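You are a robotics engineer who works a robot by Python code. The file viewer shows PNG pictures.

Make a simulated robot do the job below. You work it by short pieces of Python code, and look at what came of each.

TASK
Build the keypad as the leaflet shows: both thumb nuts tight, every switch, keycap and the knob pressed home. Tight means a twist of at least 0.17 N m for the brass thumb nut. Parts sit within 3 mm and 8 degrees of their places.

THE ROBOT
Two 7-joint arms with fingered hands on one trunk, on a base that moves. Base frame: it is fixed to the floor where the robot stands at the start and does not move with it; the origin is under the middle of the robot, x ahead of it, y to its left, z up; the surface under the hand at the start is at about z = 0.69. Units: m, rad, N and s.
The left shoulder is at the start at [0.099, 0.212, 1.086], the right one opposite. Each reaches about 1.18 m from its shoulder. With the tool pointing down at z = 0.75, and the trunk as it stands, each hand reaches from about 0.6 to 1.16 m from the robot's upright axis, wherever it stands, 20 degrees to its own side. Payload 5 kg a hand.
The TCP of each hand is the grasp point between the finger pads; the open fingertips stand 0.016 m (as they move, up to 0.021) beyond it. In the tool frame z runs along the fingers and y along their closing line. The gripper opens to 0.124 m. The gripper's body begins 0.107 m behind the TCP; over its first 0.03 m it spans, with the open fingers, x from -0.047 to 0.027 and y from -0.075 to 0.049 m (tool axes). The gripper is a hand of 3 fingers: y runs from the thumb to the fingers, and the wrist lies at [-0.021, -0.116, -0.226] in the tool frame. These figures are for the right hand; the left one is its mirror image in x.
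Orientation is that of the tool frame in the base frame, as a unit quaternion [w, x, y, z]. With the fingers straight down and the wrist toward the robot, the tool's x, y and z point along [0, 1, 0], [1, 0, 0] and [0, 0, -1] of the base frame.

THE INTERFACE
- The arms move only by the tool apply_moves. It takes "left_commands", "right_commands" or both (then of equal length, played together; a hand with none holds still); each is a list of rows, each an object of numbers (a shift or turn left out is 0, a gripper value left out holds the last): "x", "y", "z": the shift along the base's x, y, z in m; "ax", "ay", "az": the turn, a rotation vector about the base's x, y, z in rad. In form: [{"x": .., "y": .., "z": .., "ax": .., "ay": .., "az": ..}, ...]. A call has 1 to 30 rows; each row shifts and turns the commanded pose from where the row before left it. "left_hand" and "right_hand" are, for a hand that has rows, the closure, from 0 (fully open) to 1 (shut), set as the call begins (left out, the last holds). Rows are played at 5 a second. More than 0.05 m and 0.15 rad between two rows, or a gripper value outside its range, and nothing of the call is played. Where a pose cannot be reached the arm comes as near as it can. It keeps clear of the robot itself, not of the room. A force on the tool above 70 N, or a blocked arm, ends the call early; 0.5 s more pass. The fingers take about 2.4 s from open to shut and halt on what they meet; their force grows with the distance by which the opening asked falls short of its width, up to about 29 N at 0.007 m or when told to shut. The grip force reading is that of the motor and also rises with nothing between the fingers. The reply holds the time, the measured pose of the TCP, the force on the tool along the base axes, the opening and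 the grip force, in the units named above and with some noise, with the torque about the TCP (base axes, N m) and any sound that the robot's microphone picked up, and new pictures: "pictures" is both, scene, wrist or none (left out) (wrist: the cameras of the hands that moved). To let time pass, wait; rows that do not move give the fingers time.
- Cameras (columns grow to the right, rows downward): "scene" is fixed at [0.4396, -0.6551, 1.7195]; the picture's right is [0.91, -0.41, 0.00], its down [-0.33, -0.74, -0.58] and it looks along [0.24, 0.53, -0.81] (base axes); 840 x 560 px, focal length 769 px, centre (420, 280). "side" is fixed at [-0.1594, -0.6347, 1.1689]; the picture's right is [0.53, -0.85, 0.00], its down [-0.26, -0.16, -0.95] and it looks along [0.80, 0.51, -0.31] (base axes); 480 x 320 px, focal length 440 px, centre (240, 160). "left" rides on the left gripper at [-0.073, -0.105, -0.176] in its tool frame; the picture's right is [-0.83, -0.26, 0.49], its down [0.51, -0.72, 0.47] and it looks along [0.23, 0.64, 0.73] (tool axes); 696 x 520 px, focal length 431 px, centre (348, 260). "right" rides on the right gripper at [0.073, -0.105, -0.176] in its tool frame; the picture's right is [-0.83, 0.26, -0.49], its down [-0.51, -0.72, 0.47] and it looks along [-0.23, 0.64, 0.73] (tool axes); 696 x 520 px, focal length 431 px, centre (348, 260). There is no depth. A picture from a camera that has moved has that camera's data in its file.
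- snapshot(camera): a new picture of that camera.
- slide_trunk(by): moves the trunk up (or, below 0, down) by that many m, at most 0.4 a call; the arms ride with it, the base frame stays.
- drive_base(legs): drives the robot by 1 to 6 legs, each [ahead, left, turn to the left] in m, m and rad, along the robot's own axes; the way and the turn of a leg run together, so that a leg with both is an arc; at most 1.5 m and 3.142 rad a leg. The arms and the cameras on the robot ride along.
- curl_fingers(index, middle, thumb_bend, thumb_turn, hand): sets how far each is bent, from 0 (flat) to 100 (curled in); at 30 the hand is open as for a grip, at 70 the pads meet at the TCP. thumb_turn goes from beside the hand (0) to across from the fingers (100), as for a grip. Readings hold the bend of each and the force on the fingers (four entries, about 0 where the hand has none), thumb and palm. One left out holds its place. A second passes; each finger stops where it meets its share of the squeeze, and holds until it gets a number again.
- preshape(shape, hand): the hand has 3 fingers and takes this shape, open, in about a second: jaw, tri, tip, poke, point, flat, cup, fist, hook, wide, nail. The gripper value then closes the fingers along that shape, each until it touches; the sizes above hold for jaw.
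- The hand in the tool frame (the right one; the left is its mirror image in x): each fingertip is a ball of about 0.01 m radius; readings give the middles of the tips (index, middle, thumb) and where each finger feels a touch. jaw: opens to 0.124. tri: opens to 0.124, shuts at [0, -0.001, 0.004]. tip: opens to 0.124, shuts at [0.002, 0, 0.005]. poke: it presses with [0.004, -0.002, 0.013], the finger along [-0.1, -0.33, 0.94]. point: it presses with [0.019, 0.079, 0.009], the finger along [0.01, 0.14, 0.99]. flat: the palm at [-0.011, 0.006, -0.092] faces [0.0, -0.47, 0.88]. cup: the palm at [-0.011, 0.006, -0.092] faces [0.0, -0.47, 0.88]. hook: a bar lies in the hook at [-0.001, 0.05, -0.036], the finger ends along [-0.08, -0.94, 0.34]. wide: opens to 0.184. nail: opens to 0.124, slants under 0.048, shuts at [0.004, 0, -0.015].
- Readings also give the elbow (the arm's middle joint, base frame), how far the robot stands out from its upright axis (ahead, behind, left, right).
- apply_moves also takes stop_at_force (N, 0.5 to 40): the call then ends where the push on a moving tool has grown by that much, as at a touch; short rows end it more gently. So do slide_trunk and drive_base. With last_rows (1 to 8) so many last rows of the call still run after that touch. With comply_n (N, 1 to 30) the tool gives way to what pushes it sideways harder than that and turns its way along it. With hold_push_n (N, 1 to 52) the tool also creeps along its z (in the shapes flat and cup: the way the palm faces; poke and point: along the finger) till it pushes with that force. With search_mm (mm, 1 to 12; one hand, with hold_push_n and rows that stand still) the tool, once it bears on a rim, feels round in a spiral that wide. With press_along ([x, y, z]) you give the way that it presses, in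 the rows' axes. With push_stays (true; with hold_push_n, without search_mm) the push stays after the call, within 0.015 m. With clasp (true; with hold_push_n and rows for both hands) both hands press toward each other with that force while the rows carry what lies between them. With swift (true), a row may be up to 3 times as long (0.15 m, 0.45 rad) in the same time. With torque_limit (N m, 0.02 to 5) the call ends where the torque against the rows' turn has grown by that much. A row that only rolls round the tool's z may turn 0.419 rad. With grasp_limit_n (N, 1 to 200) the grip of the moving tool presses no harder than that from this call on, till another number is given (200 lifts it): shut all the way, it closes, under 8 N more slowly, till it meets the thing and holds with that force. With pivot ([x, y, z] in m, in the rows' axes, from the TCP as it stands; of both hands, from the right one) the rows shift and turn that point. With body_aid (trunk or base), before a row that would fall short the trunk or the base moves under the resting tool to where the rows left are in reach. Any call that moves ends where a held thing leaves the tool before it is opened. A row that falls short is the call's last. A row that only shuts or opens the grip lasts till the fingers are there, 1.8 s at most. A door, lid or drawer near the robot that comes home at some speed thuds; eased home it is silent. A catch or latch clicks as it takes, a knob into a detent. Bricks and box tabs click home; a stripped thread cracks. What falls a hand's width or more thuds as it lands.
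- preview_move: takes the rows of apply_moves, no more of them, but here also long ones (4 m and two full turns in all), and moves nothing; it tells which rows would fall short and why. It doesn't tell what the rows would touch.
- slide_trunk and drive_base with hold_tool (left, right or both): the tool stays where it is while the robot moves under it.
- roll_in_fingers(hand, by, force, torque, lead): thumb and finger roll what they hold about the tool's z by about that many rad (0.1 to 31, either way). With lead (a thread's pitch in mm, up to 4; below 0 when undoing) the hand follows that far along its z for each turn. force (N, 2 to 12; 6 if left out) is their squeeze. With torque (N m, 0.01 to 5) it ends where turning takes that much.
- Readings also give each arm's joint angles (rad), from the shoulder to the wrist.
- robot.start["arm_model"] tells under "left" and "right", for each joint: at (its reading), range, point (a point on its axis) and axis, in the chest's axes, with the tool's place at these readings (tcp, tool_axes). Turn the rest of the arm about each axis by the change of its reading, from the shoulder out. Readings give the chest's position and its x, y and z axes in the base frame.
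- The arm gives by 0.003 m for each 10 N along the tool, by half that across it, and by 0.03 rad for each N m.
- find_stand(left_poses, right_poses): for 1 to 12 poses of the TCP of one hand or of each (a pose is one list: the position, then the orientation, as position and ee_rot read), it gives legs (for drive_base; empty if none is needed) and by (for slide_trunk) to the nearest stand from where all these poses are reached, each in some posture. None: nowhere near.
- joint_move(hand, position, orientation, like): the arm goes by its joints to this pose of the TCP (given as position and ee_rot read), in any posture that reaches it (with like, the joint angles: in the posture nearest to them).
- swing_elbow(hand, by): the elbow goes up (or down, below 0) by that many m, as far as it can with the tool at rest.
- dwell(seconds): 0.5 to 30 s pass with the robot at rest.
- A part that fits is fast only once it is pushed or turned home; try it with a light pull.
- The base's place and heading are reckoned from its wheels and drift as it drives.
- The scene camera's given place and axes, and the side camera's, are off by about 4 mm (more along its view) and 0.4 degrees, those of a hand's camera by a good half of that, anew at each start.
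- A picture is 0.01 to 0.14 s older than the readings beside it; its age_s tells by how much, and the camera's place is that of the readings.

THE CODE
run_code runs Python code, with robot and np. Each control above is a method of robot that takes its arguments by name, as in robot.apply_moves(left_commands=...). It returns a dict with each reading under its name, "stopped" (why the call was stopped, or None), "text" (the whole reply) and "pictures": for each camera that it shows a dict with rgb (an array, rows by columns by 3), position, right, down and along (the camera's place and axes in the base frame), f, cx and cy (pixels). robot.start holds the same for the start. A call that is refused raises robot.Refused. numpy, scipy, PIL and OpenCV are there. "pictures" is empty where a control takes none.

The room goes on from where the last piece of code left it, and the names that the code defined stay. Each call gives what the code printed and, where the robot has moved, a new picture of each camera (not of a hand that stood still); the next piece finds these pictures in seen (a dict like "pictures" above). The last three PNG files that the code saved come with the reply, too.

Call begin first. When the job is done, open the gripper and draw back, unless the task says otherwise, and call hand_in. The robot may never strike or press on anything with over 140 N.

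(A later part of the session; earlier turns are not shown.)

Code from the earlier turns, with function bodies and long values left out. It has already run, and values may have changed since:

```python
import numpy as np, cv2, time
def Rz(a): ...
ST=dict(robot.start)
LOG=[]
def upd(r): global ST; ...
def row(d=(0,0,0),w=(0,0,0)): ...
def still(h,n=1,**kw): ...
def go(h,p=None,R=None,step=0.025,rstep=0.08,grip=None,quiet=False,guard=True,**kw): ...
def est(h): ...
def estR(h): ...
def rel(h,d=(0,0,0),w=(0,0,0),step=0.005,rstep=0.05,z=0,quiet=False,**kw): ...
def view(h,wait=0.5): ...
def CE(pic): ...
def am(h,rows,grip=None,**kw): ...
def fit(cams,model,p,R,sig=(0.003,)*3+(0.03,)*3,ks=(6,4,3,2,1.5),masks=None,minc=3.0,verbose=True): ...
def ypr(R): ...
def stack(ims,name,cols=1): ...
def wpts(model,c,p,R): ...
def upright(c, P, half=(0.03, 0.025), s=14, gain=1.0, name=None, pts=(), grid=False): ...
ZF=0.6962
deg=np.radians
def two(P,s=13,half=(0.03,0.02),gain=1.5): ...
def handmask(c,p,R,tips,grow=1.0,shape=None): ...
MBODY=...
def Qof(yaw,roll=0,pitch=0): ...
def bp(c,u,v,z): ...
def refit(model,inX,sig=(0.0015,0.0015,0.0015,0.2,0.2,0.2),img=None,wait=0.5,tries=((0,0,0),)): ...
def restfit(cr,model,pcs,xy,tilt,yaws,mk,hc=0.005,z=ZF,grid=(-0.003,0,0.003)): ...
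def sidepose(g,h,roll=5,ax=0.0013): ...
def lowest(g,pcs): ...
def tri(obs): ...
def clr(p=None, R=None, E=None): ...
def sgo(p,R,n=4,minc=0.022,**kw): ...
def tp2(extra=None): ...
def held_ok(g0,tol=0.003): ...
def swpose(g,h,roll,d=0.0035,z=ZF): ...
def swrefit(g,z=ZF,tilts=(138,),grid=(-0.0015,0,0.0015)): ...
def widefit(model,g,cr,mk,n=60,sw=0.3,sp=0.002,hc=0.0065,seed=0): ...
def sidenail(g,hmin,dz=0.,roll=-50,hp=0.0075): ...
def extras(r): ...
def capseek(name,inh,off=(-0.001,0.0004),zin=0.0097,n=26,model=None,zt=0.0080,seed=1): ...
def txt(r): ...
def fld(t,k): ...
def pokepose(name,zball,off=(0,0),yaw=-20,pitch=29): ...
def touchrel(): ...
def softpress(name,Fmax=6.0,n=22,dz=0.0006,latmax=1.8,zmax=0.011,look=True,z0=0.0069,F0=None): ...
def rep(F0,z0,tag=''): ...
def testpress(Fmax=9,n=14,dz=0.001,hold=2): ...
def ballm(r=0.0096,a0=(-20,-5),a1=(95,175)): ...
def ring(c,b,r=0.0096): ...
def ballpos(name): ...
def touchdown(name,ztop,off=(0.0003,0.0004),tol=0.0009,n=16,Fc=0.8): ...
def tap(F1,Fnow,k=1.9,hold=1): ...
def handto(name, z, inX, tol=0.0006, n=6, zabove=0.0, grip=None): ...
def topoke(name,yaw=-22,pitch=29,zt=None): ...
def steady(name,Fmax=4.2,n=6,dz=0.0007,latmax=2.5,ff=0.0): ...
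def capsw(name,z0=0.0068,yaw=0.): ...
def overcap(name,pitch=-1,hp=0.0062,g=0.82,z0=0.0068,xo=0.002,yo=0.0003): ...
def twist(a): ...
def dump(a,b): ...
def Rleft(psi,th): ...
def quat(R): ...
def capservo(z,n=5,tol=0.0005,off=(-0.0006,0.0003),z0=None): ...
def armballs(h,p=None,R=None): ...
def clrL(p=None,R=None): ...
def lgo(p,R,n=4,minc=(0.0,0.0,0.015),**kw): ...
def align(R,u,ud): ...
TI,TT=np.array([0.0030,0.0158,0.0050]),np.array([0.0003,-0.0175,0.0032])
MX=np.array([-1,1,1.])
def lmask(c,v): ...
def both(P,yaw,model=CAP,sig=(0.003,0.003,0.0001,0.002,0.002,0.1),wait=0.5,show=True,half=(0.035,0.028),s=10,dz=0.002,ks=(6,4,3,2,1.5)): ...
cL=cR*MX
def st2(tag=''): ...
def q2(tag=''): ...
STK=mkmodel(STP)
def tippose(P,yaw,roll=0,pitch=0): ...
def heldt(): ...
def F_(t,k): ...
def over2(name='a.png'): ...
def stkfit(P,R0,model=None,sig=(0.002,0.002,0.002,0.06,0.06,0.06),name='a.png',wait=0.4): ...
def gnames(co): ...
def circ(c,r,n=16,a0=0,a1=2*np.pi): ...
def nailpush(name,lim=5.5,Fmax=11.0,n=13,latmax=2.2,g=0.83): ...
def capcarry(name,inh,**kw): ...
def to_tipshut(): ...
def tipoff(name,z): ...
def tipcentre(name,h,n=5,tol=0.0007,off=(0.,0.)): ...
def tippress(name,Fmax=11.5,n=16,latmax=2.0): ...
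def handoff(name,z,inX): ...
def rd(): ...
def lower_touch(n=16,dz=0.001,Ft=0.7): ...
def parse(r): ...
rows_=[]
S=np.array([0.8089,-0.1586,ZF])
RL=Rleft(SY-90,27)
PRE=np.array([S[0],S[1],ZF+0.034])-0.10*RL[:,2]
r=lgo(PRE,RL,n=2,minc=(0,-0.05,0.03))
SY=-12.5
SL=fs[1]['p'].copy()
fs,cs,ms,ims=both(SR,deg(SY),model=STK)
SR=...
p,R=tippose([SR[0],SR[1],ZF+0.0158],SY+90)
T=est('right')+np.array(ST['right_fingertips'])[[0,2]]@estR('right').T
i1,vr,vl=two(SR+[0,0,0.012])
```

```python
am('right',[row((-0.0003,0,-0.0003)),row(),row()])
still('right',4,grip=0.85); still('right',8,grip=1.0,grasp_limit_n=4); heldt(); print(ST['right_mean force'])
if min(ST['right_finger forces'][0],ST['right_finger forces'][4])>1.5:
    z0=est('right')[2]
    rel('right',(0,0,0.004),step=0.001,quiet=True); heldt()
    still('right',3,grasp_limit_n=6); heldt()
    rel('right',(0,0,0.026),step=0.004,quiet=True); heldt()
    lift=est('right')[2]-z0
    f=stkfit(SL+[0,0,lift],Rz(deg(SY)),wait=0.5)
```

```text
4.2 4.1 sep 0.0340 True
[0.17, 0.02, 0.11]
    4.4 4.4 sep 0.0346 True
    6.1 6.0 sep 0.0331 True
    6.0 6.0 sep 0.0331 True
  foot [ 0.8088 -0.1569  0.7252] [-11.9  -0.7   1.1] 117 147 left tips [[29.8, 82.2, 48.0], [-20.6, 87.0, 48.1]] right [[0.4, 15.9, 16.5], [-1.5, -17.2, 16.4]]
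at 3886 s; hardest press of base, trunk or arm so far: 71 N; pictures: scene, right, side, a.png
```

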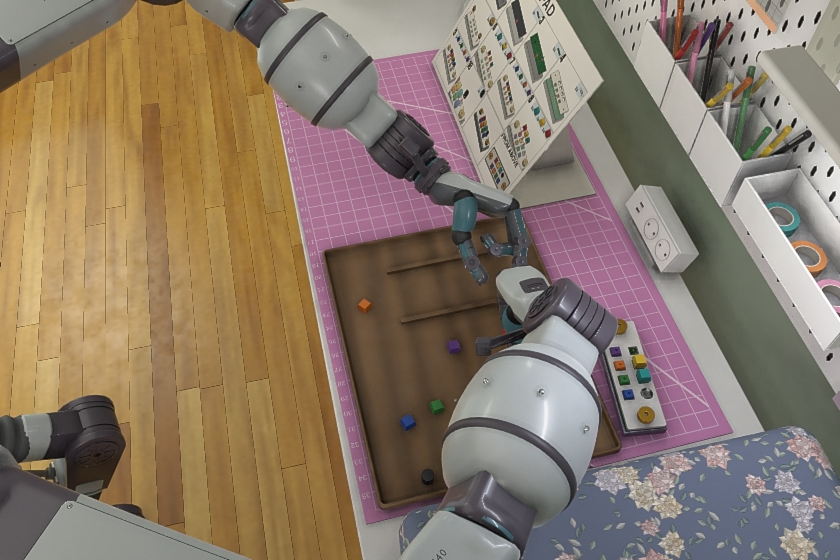

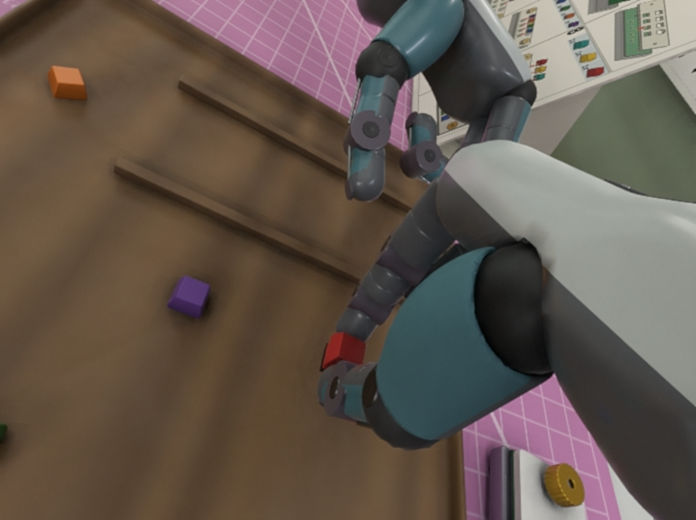

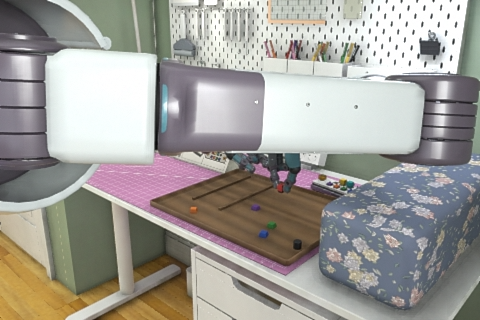

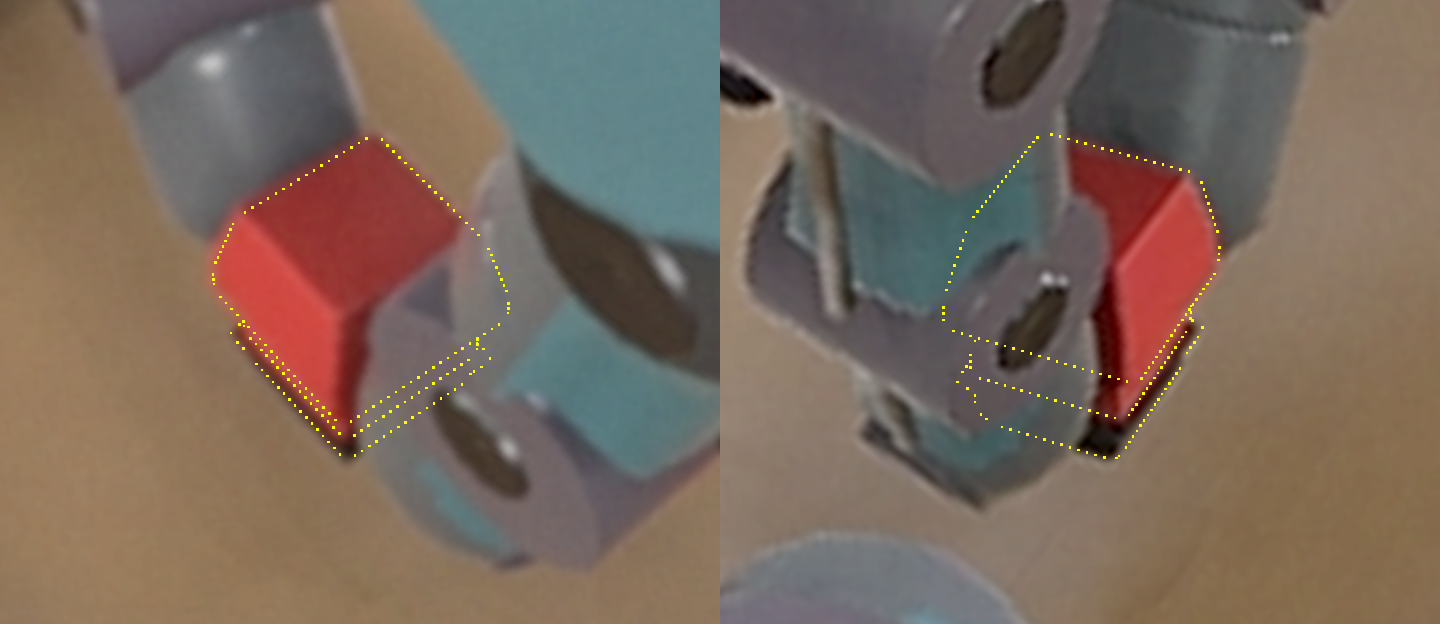

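```python
for d in rows_:
    t=float(d['time_s'])
    if 3262<t<3299: print(d['time_s'],'Ltips',[eval(d['left_fingertips'])[i] for i in (0,2)],'Ltouch',d.get('left_touch'),'| Rtips',[eval(d['right_fingertips'])[i] for i in (0,2)],d.get('right_touch'),d['left_wrist_force'])
print([d['left_ee_rot'] for d in rows_ if 3283<float(d['time_s'])<3287])
```

```text
264.9 Ltips [[-0.0027, 0.0193, 0.0047], [-0.0002, -0.0219, 0.0026]] Ltouch None | Rtips [[0.0016, 0.016, 0.0053], [0.0004, -0.0179, 0.0032]] [[0.0019, 0.0089, 0.0049], -, [0.0003, -0.0092, 0.0047]] [0.3, -0.4, -0.8]
3267.6 Ltips [[-0.0034, 0.0157, 0.0051], [0.0004, -0.0169, 0.0026]] Ltouch [[-0.0028, 0.0079, 0.0034], -, [-0.0021, -0.0076, 0.0042]] | Rtips [[0.0016, 0.016, 0.0053], [0.0004, -0.0179, 0.0032]] [[0.0019, 0.009, 0.004], -, [0.0011, -0.0086, 0.0038]] [-0.4, -0.7, -0.6]
3268.4 Ltips [[-0.0034, 0.0157, 0.0051], [0.0001, -0.016, 0.0032]] Ltouch [[-0.003, 0.0078, 0.0028], -, [-0.0016, -0.0067, 0.0034]] | Rtips [[0.0016, 0.016, 0.0053], [0.0004, -0.0179, 0.0032]] [[0.0021, 0.0094, 0.0047], -, [0.0006, -0.01, 0.0047]] [-0.4, -0.5, -0.3]
3269.3 Ltips [[-0.0019, 0.0148, 0.0038], [0.0004, -0.0144, 0.0029]] Ltouch [[-0.0038, 0.0081, 0.0027], -, [-0.0019, -0.0072, 0.0026]] | Rtips [[0.0016, 0.016, 0.0053], [0.0004, -0.0179, 0.0032]] [[0.0022, 0.0084, 0.0042], -, [0.0013, -0.0089, 0.0033]] [-0.1, -0.3, 0.3]
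3271.3 Ltips [[-0.0019, 0.0148, 0.0038], [-0.001, -0.0146, 0.0025]] Ltouch [[-0.0042, 0.0084, 0.0028], -, [-0.0043, -0.0067, 0.0018]] | Rtips [[0.002, 0.0207, 0.005], [0.0015, -0.0219, 0.0044]] None [-0.6, 0.0, 0.7]
3272.3 Ltips [[-0.0019, 0.0148, 0.0038], [-0.0003, -0.0148, 0.0032]] Ltouch [[-0.0044, 0.0072, 0.0036], -, [-0.0026, -0.0075, 0.0022]] | Rtips [[0.002, 0.0207, 0.005], [0.0015, -0.0219, 0.0044]] None [-0.1, 1.0, -0.1]
3274.4 Ltips [[-0.0019, 0.0148, 0.0038], [-0.0003, -0.0148, 0.0032]] Ltouch [[-0.0033, 0.0083, 0.0031], -, [-0.0026, -0.0071, 0.0024]] | Rtips [[0.0035, 0.0153, 0.005], [-0.0003, -0.0163, 0.0031]] [[0.0026, 0.0074, 0.0027], -, [0.0011, -0.009, 0.002]] [0.3, -1.1, 0.1]
3275.0 Ltips [[-0.0019, 0.0148, 0.0038], [-0.0003, -0.0148, 0.0032]] Ltouch [[-0.0041, 0.0081, 0.0028], -, [-0.0034, -0.0065, 0.0034]] | Rtips [[0.0035, 0.0153, 0.005], [-0.0003, -0.0163, 0.0031]] [[0.0017, 0.0084, 0.0037], -, [0.0008, -0.0084, 0.0008]] [0.2, -0.1, 1.0]
3275.5 Ltips [[-0.0019, 0.0148, 0.0038], [-0.0003, -0.0148, 0.0032]] Ltouch [[-0.0042, 0.0077, 0.0022], -, [-0.0025, -0.0071, 0.0038]] | Rtips [[0.0035, 0.0153, 0.005], [-0.0003, -0.0163, 0.0031]] [[0.0028, 0.008, 0.0024], -, [0.001, -0.0092, 0.0004]] [0.0, 0.5, 0.9]
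3277.5 Ltips [[-0.0018, 0.0217, 0.0056], [-0.0002, -0.0229, 0.0033]] Ltouch None | Rtips [[0.0035, 0.0153, 0.005], [-0.0003, -0.0163, 0.0031]] [[0.0025, 0.0074, 0.0026], -, [0.0014, -0.0096, 0.0002]] [0.2, 0.2, 0.2]
3278.0 Ltips [[-0.0018, 0.0217, 0.0056], [-0.0002, -0.0229, 0.0033]] Ltouch None | Rtips [[0.0035, 0.0153, 0.005], [-0.0003, -0.0163, 0.0031]] [[0.0021, 0.0077, 0.0037], -, [0.001, -0.0093, 0.001]] [-0.7, -0.3, 0.0]
3279.0 Ltips [[-0.0018, 0.0217, 0.0056], [-0.0002, -0.0229, 0.0033]] Ltouch None | Rtips [[0.0035, 0.0153, 0.005], [-0.0003, -0.0163, 0.0031]] [[0.0015, 0.0077, 0.0039], -, [0.0015, -0.0089, 0.0007]] [-0.2, 0.7, 0.0]
3280.7 Ltips [[-0.0016, 0.0207, 0.0056], [-0.0002, -0.0222, 0.0043]] Ltouch None | Rtips [[0.0035, 0.0153, 0.005], [-0.0003, -0.0163, 0.0031]] [[0.0018, 0.0081, 0.0028], -, [0.0006, -0.0089, 0.0021]] [1.0, 0.1, 0.0]
3281.2 Ltips [[-0.0016, 0.0207, 0.0056], [-0.0002, -0.0222, 0.0043]] Ltouch None | Rtips [[0.0035, 0.0153, 0.005], [-0.0003, -0.0163, 0.0031]] [[0.0023, 0.0086, 0.0026], -, [0.001, -0.0089, 0.0011]] [1.1, 0.6, -0.5]
3283.3 Ltips [[-0.0031, 0.0153, 0.0055], [-0.0004, -0.0173, 0.0038]] Ltouch [[-0.0018, 0.0084, 0.0052], -, [-0.0016, -0.0084, 0.0046]] | Rtips [[0.0035, 0.0153, 0.005], [0.0011, -0.0174, 0.0033]] [[0.0023, 0.0084, 0.0038], -, [0.0026, -0.0098, 0.0014]] [1.0, -0.3, 0.4]
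3283.9 Ltips [[-0.0031, 0.0153, 0.0055], [-0.0004, -0.0173, 0.0038]] Ltouch [[-0.0028, 0.0078, 0.005], -, [-0.001, -0.008, 0.0038]] | Rtips [[0.0035, 0.0153, 0.005], [0.0011, -0.0174, 0.0033]] [[0.0023, 0.0091, 0.0021], -, [0.002, -0.0092, 0.0011]] [1.8, -0.7, 0.0]
3284.4 Ltips [[-0.0031, 0.0153, 0.0055], [-0.0004, -0.0173, 0.0038]] Ltouch [[-0.0029, 0.0086, 0.0048], -, [-0.0007, -0.008, 0.0042]] | Rtips [[0.0035, 0.0153, 0.005], [0.0011, -0.0174, 0.0033]] [[0.0021, 0.0076, 0.003], -, [0.002, -0.0091, 0.002]] [1.0, -0.8, 0.7]
3285.3 Ltips [[-0.0036, 0.0148, 0.0056], [-0.0004, -0.0173, 0.0038]] Ltouch [[-0.0023, 0.007, 0.0048], -, [-0.0011, -0.0078, 0.0041]] | Rtips [[0.0035, 0.0153, 0.005], [0.0011, -0.0174, 0.0033]] [[0.0022, 0.0073, 0.003], -, [0.002, -0.0092, 0.0018]] [1.4, -1.3, 0.4]
3286.2 Ltips [[-0.0036, 0.0148, 0.0056], [-0.0005, -0.0162, 0.004]] Ltouch [[-0.0017, 0.0081, 0.0054], -, [-0.0007, -0.0083, 0.0045]] | Rtips [[0.0025, 0.0137, 0.0055], [0.0011, -0.0174, 0.0033]] [[0.0015, 0.0079, 0.0032], -, [0.0016, -0.009, 0.0019]] [1.7, 0.0, 1.5]
3286.8 Ltips [[-0.0036, 0.0148, 0.0056], [-0.0005, -0.0162, 0.004]] Ltouch [[-0.0018, 0.0084, 0.0055], -, [-0.0014, -0.0083, 0.0043]] | Rtips [[0.0025, 0.0137, 0.0055], [0.0011, -0.0174, 0.0033]] [[0.0019, 0.0082, 0.0035], -, [0.0016, -0.0089, 0.002]] [0.7, -0.4, -1.0]
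3288.9 Ltips [[-0.0036, 0.0148, 0.0056], [-0.0005, -0.0162, 0.004]] Ltouch [[-0.0018, 0.0066, 0.0053], -, [-0.0003, -0.0101, 0.0041]] | Rtips [[0.0022, 0.0203, 0.0048], [0.0004, -0.0206, 0.0043]] [-, [-0.0176, 0.0451, -0.03], -] [2.9, 2.6, -0.1]
3289.4 Ltips [[-0.0036, 0.0148, 0.0056], [-0.0005, -0.0162, 0.004]] Ltouch [[-0.0023, 0.007, 0.0049], -, [-0.0015, -0.0092, 0.0033]] | Rtips [[0.0022, 0.0203, 0.0048], [0.0004, -0.0206, 0.0043]] [-, [-0.0181, 0.0452, -0.0298], -] [2.0, 2.7, 0.2]
3290.5 Ltips [[-0.0036, 0.0148, 0.0056], [-0.0005, -0.0162, 0.004]] Ltouch [[-0.0018, 0.0073, 0.0048], -, [-0.0007, -0.0089, 0.0034]] | Rtips [[0.0022, 0.0203, 0.0048], [0.0004, -0.0206, 0.0043]] None [-0.3, 0.3, -0.7]
3292.9 Ltips [[-0.0036, 0.0148, 0.0056], [-0.0014, -0.0158, 0.0028]] Ltouch [[-0.0021, 0.0066, 0.0052], -, [-0.0011, -0.0076, 0.0042]] | Rtips [[0.002, 0.0161, 0.0045], [-0.0001, -0.0178, 0.0044]] [[0.0028, 0.0094, 0.0041], -, [0.0012, -0.0089, 0.0033]] [0.3, 0.4, -0.3]
3293.5 Ltips [[-0.0036, 0.0148, 0.0056], [-0.0014, -0.0158, 0.0028]] Ltouch [[-0.0025, 0.0074, 0.0041], -, [-0.0006, -0.0082, 0.0041]] | Rtips [[0.002, 0.0161, 0.0045], [-0.0001, -0.0178, 0.0044]] [[0.0026, 0.008, 0.0038], -, [0.0011, -0.0093, 0.0026]] [1.2, 0.8, 0.5]
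3294.0 Ltips [[-0.0036, 0.0148, 0.0056], [-0.0014, -0.0158, 0.0028]] Ltouch [[-0.0016, 0.0073, 0.0052], -, [-0.0007, -0.008, 0.0043]] | Rtips [[0.002, 0.0161, 0.0045], [-0.0001, -0.0178, 0.0044]] [[0.0024, 0.0088, 0.004], -, [0.0008, -0.0092, 0.0029]] [0.2, 0.4, 0.3]
3294.8 Ltips [[-0.0036, 0.0148, 0.0056], [0.0001, -0.0155, 0.0036]] Ltouch [[-0.0016, 0.0067, 0.0053], -, [-0.0001, -0.0081, 0.0037]] | Rtips [[0.002, 0.0161, 0.0045], [0.0001, -0.0175, 0.004]] [[0.0017, 0.0093, 0.005], -, [0.0004, -0.0087, 0.0022]] [0.8, 0.2, 0.7]
3295.5 Ltips [[-0.0036, 0.0148, 0.0056], [0.0001, -0.0155, 0.0036]] Ltouch [[-0.0015, 0.0076, 0.0056], -, [-0.0005, -0.008, 0.004]] | Rtips [[0.0033, 0.0154, 0.0049], [0.001, -0.017, 0.0033]] [[0.0022, 0.0089, 0.0041], -, [0.0009, -0.0085, 0.0025]] [0.4, 1.0, 0.2]
3296.9 Ltips [[-0.0032, 0.0132, 0.0062], [-0.0003, -0.0158, 0.0028]] Ltouch [[-0.0004, 0.0068, 0.0066], -, [0.001, -0.0083, 0.0051]] | Rtips [[0.0033, 0.0154, 0.0049], [0.001, -0.017, 0.0033]] [[0.0024, 0.0086, 0.0043], -, [0.0018, -0.0087, 0.003]] [-0.4, -0.1, -0.4]
3297.8 Ltips [[-0.0037, 0.0125, 0.0063], [-0.0015, -0.0161, 0.0025]] Ltouch [[-0.0001, 0.0075, 0.0064], -, [0.0002, -0.0078, 0.0048]] | Rtips [[0.0016, 0.017, 0.0046], [0.001, -0.017, 0.0033]] [[0.0018, 0.01, 0.0043], -, [0.0017, -0.0085, 0.0033]] [0.4, 0.8, 0.5]
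3298.3 Ltips [[-0.0037, 0.0125, 0.0063], [-0.0015, -0.0161, 0.0025]] Ltouch [[-0.0001, 0.0074, 0.0062], -, [0.0005, -0.0085, 0.0052]] | Rtips [[0.0031, 0.0167, 0.0052], [0.0, -0.0172, 0.0038]] [[0.0018, 0.0095, 0.0044], -, [0.0013, -0.0078, 0.0025]] [0.3, -0.4, 0.0]
['[0.316, 0.651, 0.552, -0.415]', '[0.316, 0.651, 0.552, -0.415]', '[0.316, 0.651, 0.552, -0.415]', '[0.316, 0.651, 0.552, -0.415]', '[0.316, 0.651, 0.552, -0.415]', '[0.316, 0.651, 0.552, -0.415]']
at 3886 s; hardest press of base, trunk or arm so far: 71 N; pictures: none, as the robot has not moved
```

```python
FT=f['p'].copy(); SY=-12.0; ydir=Rz(deg(SY))[:,0]; back=Rz(deg(SY))[:,1]
RLa=align(Rleft(SY-90,27),(TI-TT)*MX,ydir)
tgt=lambda d,h=0.0073: FT+[0,0,h]+back*d-RLa@cL
print(tgt(0),clrL(tgt(0),RLa))
go('left',tgt(0.06)+[0,0,0.01],RLa,step=0.01,rstep=0.04,quiet=True,stop_at_force=2)
go('left',tgt(0.03),RLa,step=0.006,quiet=True,stop_at_force=2); st2('30')
f=stkfit(FT,Rz(deg(SY)),wait=0.5,name='b.png')
r=go('left',tgt(0.010),RLa,step=0.003,quiet=True,stop_at_force=1.5); st2('10')
f=stkfit(FT,Rz(deg(SY)),wait=0.5)
```

```text
[ 0.8102 -0.1527  0.7329] (0.021, 0.099, 0.064, array([0.725, 0.07 , 0.823]))
30 L F [-0.3 -0.1  0.3] 0.1 0.0 0.0333 | R F [-0.1 -0.   0.2] 5.8 6.0 0.0136 z [0.7322 0.7461] []
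  foot [ 0.81   -0.1563  0.7228] [-11.5  -0.9  -1.4] 96 176 left tips [[25.8, 29.3, 7.4], [-24.7, 28.2, 10.1]] right [[-0.5, 14.2, 19.5], [-1.1, -18.9, 18.9]]
10 L F [-0.1  0.4  0. ] 0.0 0.0 0.0333 | R F [-0.1  0.4 -0.1] 5.9 6.0 0.0136 z [0.7327 0.7461] []
  foot [ 0.8097 -0.1567  0.7238] [-12.1  -2.6   1.4] 108 170 left tips [[25.3, 11.0, 5.3], [-25.1, 9.5, 9.5]] right [[0.1, 15.6, 17.9], [-0.2, -17.6, 18.8]]
at 3893 s; hardest press of base, trunk or arm so far: 71 N; pictures: scene, left, side, b.png, a.png
```

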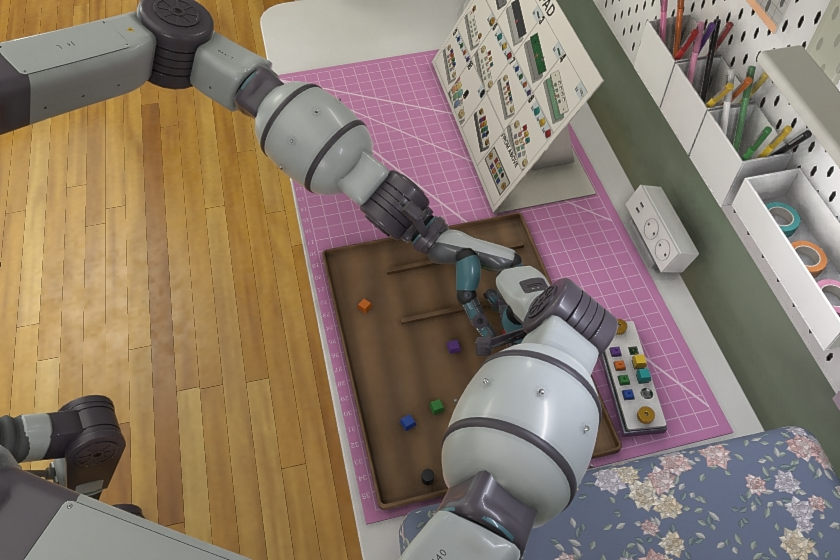

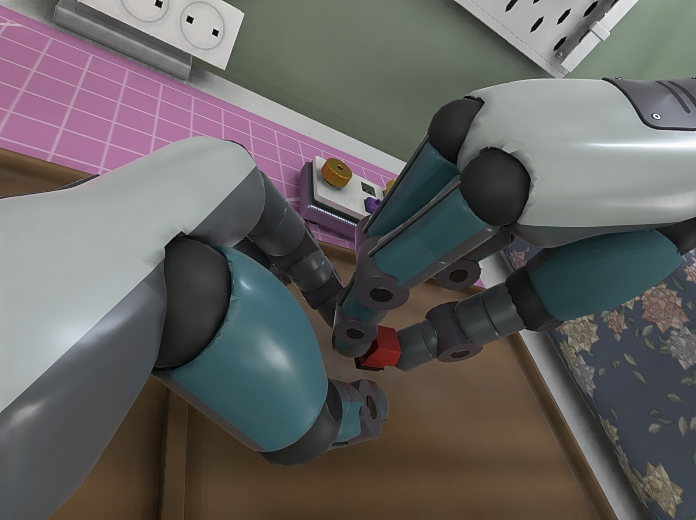

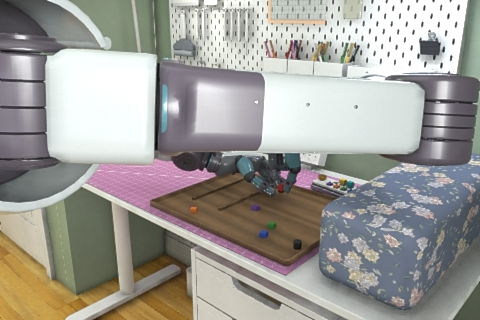

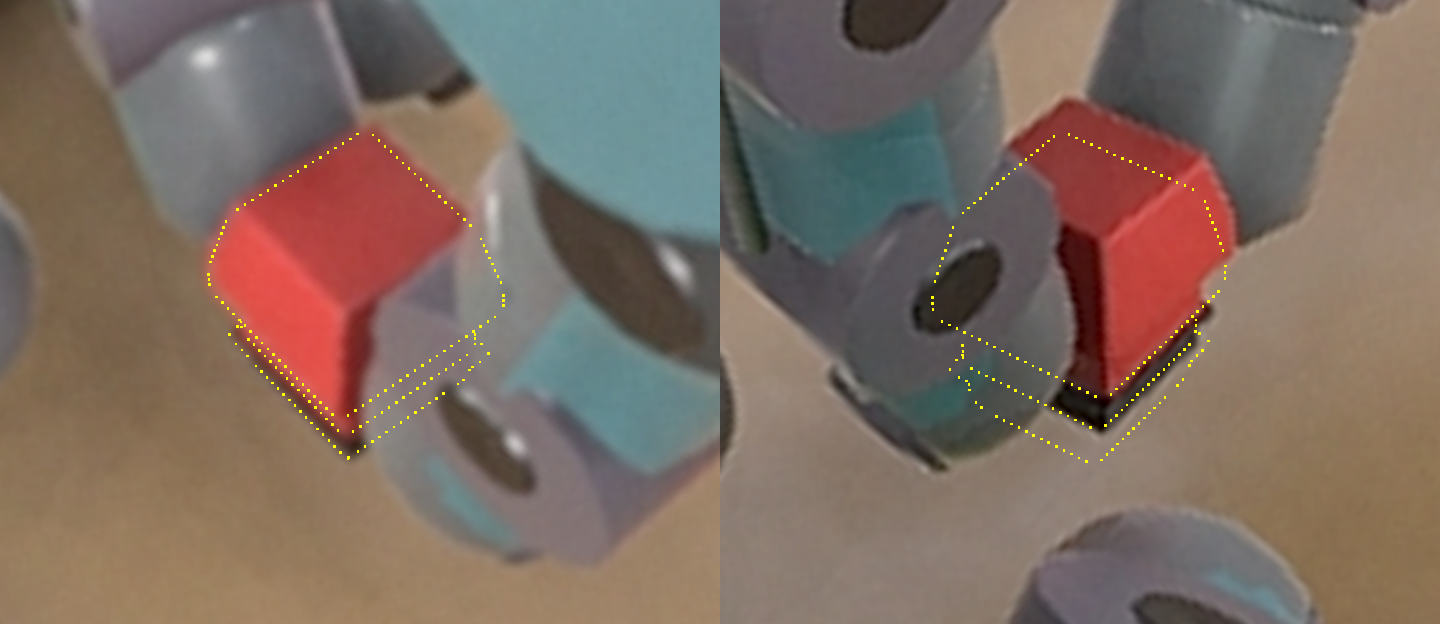

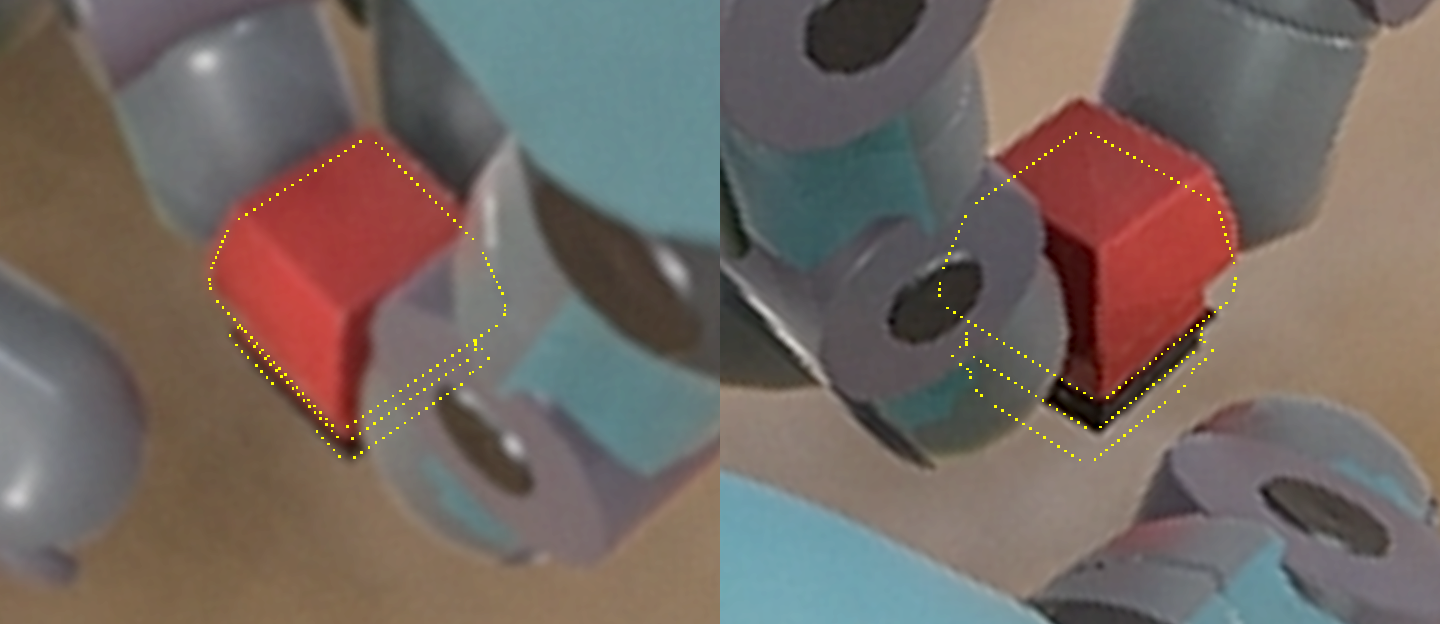

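```python
def ballring(c,P,r,n=40):
    u=P-c['position']; u/=np.linalg.norm(u); a=np.cross(u,[0,0,1.]); a/=np.linalg.norm(a); b=np.cross(u,a); t=np.linspace(0,2*np.pi,n,endpoint=False)
    return P+r*(np.outer(np.cos(t),a)+np.outer(np.sin(t),b))
def duo(footz,dL=np.zeros(3),wait=0.5,name='a.png',yaw=None):
    # right frame is the reference; dL = true minus read place of the left hand
    vr=view('right',wait); vl=view('left',0); cr,cl=dict(CE(vr)),dict(CE(vl)); cl['position']=cl['position']+dL
    pl=est('left')+dL; ms=[]
    for c,mb in zip((cr,cl),(MBODY,MBODY[:,::-1])):
        ms.append(handmask(c,est('right'),estR('right'),vr['tips'],grow=1.5)|handmask(c,pl,estR('left'),vl['tips'],grow=1.5,shape='tip')|mb)
    tr=est('right')+np.array(vr['tips'])[[0,2]]@estR('right').T; tl=pl+np.array(vl['tips'])[[0,2]]@estR('left').T
    return cr,cl,ms,tr,tl
cr,cl,ms,tr,tl=duo(0)
P0_=np.array([*tr.mean(0)[:2],tr.mean(0)[2]-0.0163])
fr=fit([cr],STK,P0_,Rz(deg(SY)),sig=(0.002,0.002,0.0001,0.02,0.02,0.05),masks=[ms[0]],verbose=False,ks=(4,3,2,1.5)); print(fr['p'],ypr(fr['R']),fr['inl'],fr['n'])
best=None
for dz in (0,0.002,0.004):
    g=fit([cl],STK,fr['p']+[-0.001,0,dz],fr['R'],sig=(0.002,0.002,0.002,0.005,0.005,0.01),masks=[ms[1]],verbose=False,ks=(4,3,2,1.5)); print(g['p'],ypr(g['R']),g['inl'],g['n'])
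    if best is None or g['inl']>best['inl']: best=g
fl=best; ul=(fl['p']+[0,0,0.012]-cl['position']); ul/=np.linalg.norm(ul); print('ray',ul,'diff',fr['p']-fl['p'])
ims=[upright(cr,fr['p']+[0,0,0.01],(0.045,0.032),11,1.5,pts=[wpts(STK,cr,fr['p'],fr['R']),ballring(cr,tl[0],0.0095),ballring(cr,tl[1],0.0105)])['im'],
     upright(cl,fl['p']+[0,0,0.01],(0.04,0.032),11,1.5,pts=[wpts(STK,cl,fl['p'],fl['R'])])['im']]
stack(ims,'a.png',2)
```

```text
[ 0.8102 -0.1576  0.7257] [-11.7508  -0.3196  -0.0129] 49 69
[ 0.8095 -0.1576  0.7265] [-11.5722  -0.3355  -0.0854] 91 97
[ 0.8093 -0.1573  0.7268] [-11.5807  -0.3532  -0.0822] 91 97
[ 0.8083 -0.1593  0.7278] [-11.6274  -0.3749  -0.0603] 76 100
ray [ 0.3551 -0.6719 -0.65  ] diff [ 0.0007 -0.     -0.0008]
at 3894 s; hardest press of base, trunk or arm so far: 71 N; pictures: scene, side, a.png
```

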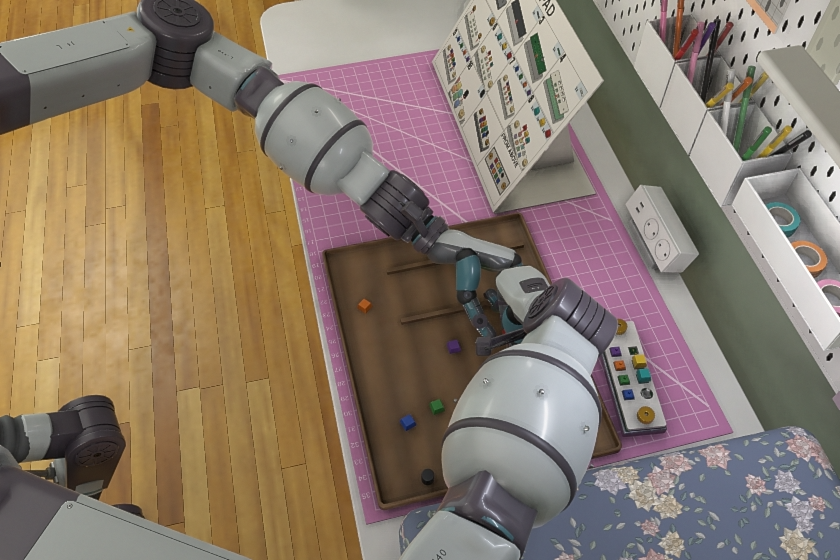

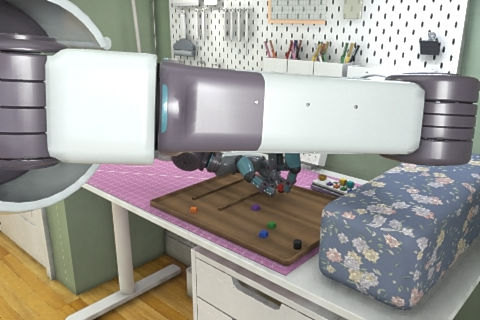

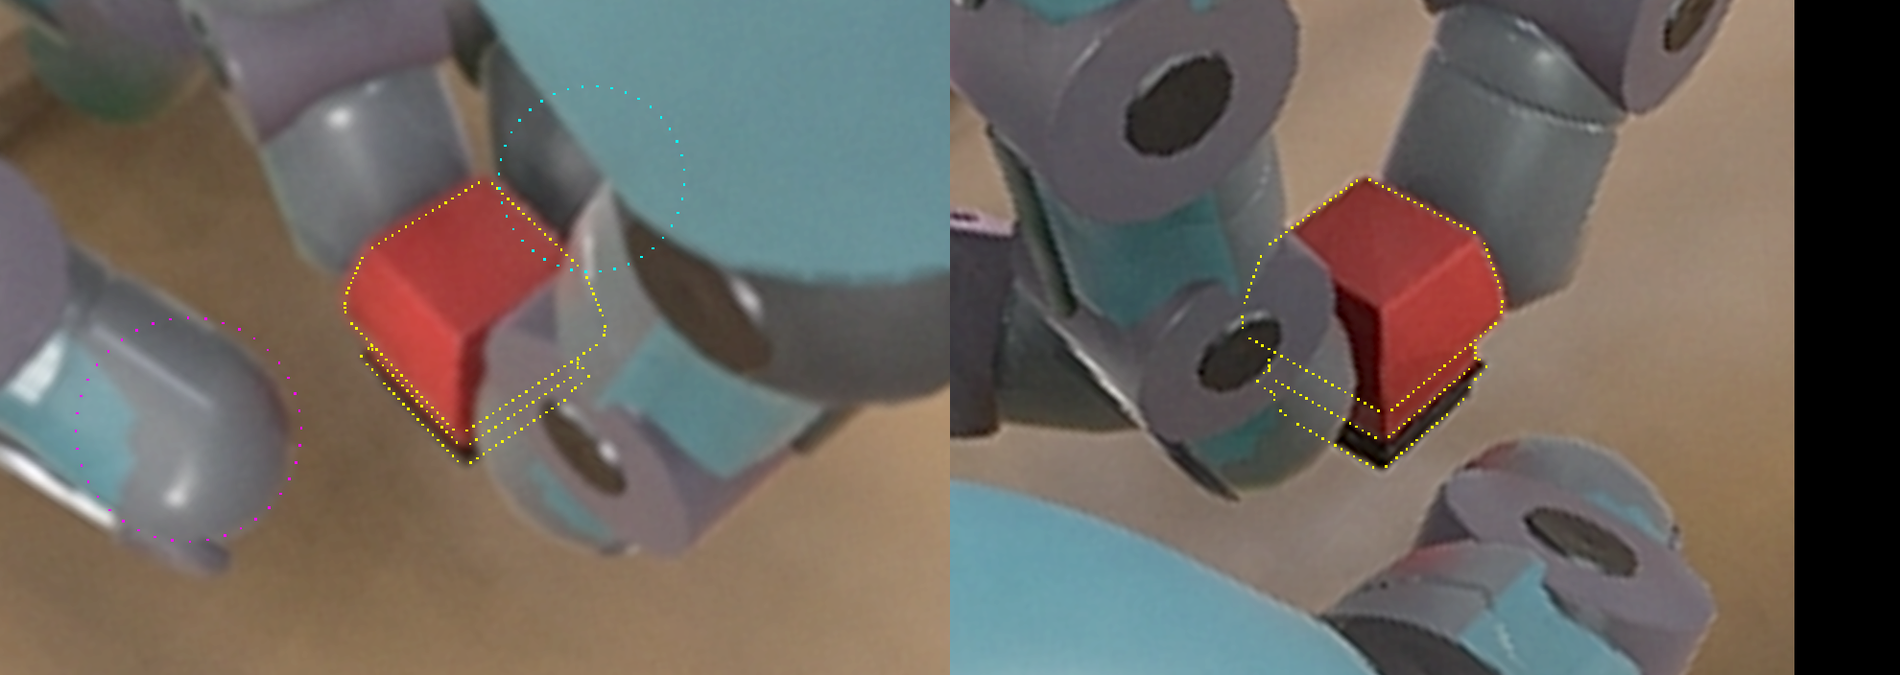

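```python
FT=np.array([0.8095,-0.1574,0.7264]); DRL=np.array([0.0007,0,-0.0007])
def lcheck(name='a.png'):
    global fr,fl
    cr,cl,ms,tr,tl=duo(0)
    fr=fit([cr],STK,fr['p'],fr['R'],sig=(0.001,0.001,0.0003,0.03,0.03,0.05),masks=[ms[0]],verbose=False,ks=(3,2,1.5))
    fl=fit([cl],STK,fr['p']-DRL,fr['R'],sig=(0.001,0.001,0.001,0.03,0.03,0.03),masks=[ms[1]],verbose=False,ks=(3,2,1.5))
    print('  R',np.round(fr['p'],4),np.round(ypr(fr['R']),1),fr['inl'],fr['n'],'tips',np.round((tr-fr['p'])@Rz(deg(SY))*1000,1).tolist())
    print('  L',np.round(fl['p'],4),np.round(ypr(fl['R']),1),fl['inl'],fl['n'],'tips',np.round((tl-fl['p'])@Rz(deg(SY))*1000,1).tolist())
    ims=[upright(cr,fr['p']+[0,0,0.01],(0.04,0.03),11,1.5,pts=[wpts(STK,cr,fr['p'],fr['R']),ballring(cr,tl[0]+DRL,0.0095),ballring(cr,tl[1]+DRL,0.0105)])['im'],
     upright(cl,fl['p']+[0,0,0.01],(0.04,0.03),11,1.5,pts=[wpts(STK,cl,fl['p'],fl['R'])])['im']]
    if name: stack(ims,name,2)
    return ims,tl,tr
r=go('left',tgt(0.0005,0.0074),RLa,step=0.002,quiet=True,stop_at_force=1.5); st2('0')
still('left',4,grip=0.81); st2('0.81')
_=lcheck()
```

```text
0 L F [-0.2  0.1 -0.4] 0.1 0.0 0.0333 | R F [-0.  -0.2 -0.1] 5.8 5.9 0.0136 z [0.7341 0.7461] []
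0.81 L F [-0.1 -0.1 -0.3] 0.0 0.1 0.0228 | R F [-0.1 -0.1  0.3] 5.9 5.9 0.0136 z [0.7341 0.7461] []
  R [ 0.8103 -0.1577  0.7257] [-12.4  -0.1  -0.1] 60 77 tips [[0.3, 16.5, 16.2], [-0.1, -16.6, 16.3]]
  L [ 0.8087 -0.1575  0.7261] [-11.8  -0.6  -0.4] 69 81 tips [[22.8, 1.5, 7.0], [-21.1, -0.2, 7.2]]
at 3899 s; hardest press of base, trunk or arm so far: 71 N; pictures: scene, left, side, a.png
```

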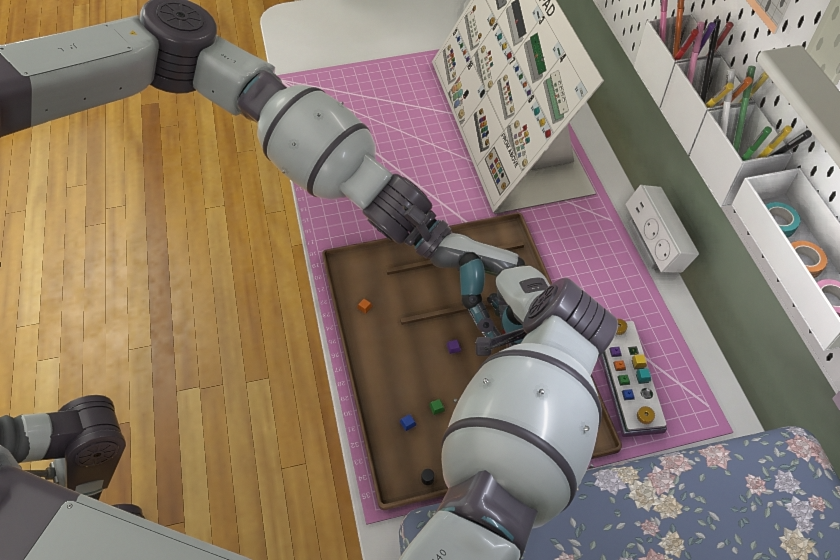

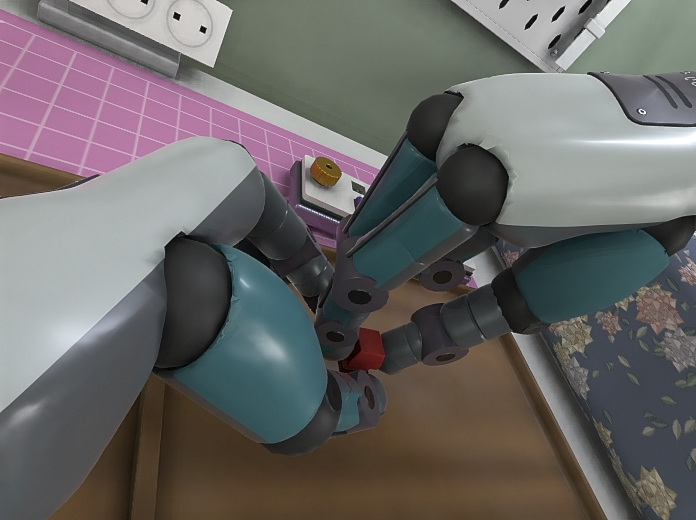

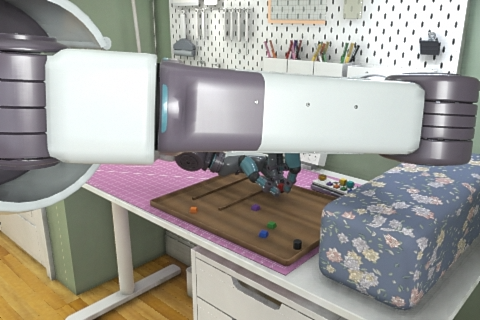

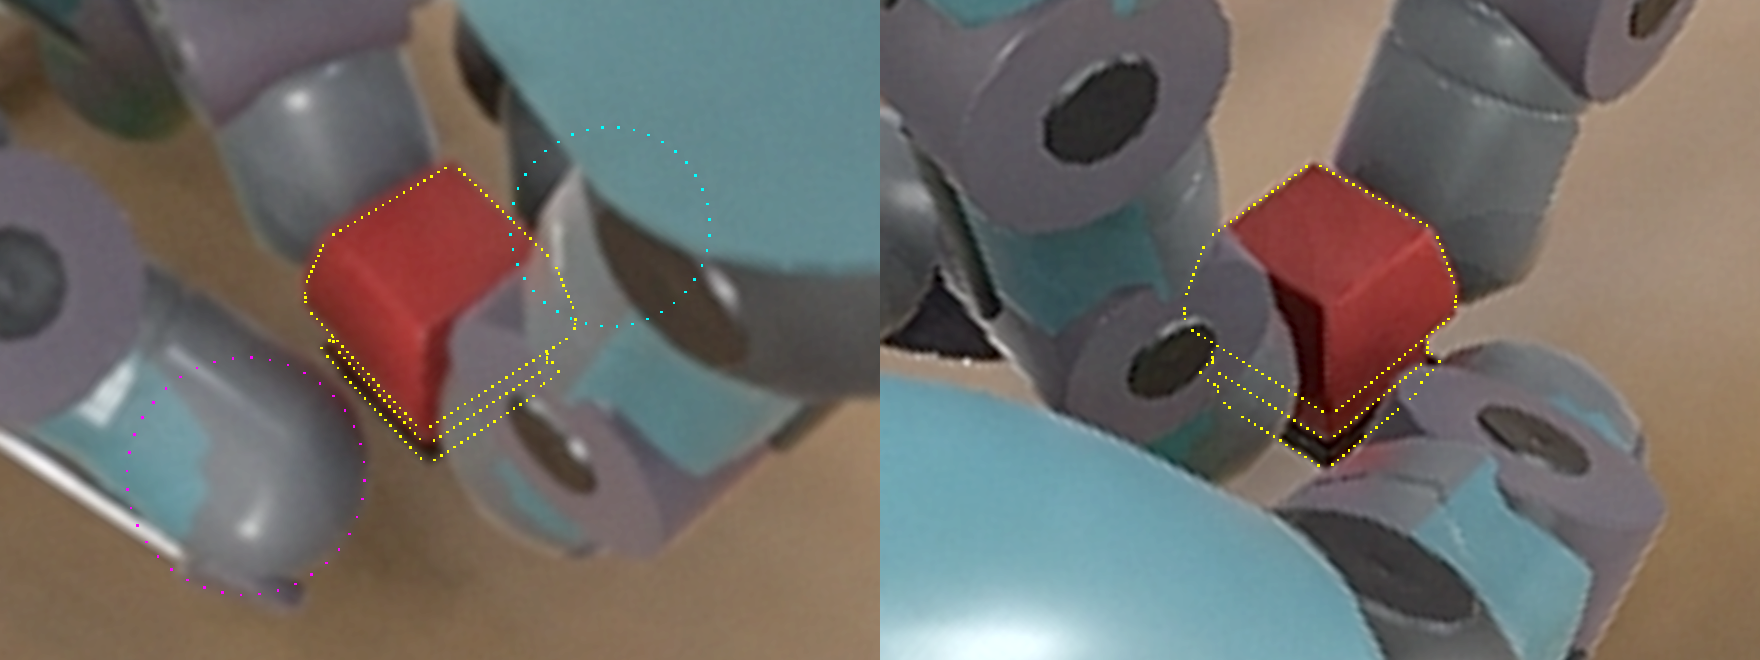

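```python
n0=len(LOG)
still('left',9,grip=1.0,grasp_limit_n=4); st2('L4'); q2()
_=lcheck('b.png')
if min(ST['left_finger forces'][0],ST['left_finger forces'][4])>2 and min(ST['right_finger forces'][0],ST['right_finger forces'][4])>3:
    still('left',4,grasp_limit_n=8); st2('L8'); q2()
    _=lcheck()
```

```text
L4 L F [-1.1 -0.   0.1] 3.0 3.4 0.0101 | R F [ 0.8 -0.3  0.5] 5.9 6.2 0.0109 z [0.7341 0.7461] []
 3901.9 L F [-0.4  0.1  1.1] 3.0 3.4 0.0340 | R F [ 0.8  0.2 -0.4] 5.9 6.2 0.0344 z [0.734  0.7466] []
       [[-0.0036, 0.0066, 0.0048], None, [-0.0027, -0.01, 0.003]] [[0.0022, 0.0091, 0.0051], None, [0.001, -0.0077, 0.005]]
  R [ 0.8104 -0.1579  0.7257] [-12.8  -0.6   0.1] 19 26 tips [[0.1, 16.7, 16.2], [-0.4, -17.8, 15.6]]
  L [ 0.8092 -0.1577  0.726 ] [-12.8  -1.    0.2] 16 26 tips [[16.6, 0.9, 8.0], [-17.5, 0.5, 7.8]]
L8 L F [-0.4  0.2 -0.2] 7.7 7.9 0.0097 | R F [ 0.8 -0.1  1. ] 6.1 6.2 0.0109 z [0.7341 0.7461] []
 3904.1 L F [-0.8 -0.8  0.7] 7.7 7.9 0.0301 | R F [ 0.8 -0.2  0.8] 6.1 6.2 0.0344 z [0.7338 0.7468] []
       [[-0.0042, 0.0069, 0.0037], None, [-0.0032, -0.009, 0.0036]] [[0.0016, 0.009, 0.0055], None, [-0.0004, -0.0077, 0.0044]]
  R [ 0.8107 -0.1578  0.7258] [-12.5  -0.5   0.1] 6 6 tips [[-0.2, 16.6, 16.2], [-0.7, -17.9, 15.5]]
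  L [ 0.8094 -0.158   0.7262] [-12.7  -0.9   0.4] 14 17 tips [[14.7, 0.6, 7.5], [-15.5, 0.5, 7.5]]
at 3905 s; hardest press of base, trunk or arm so far: 71 N; pictures: scene, left, side, b.png, a.png
```

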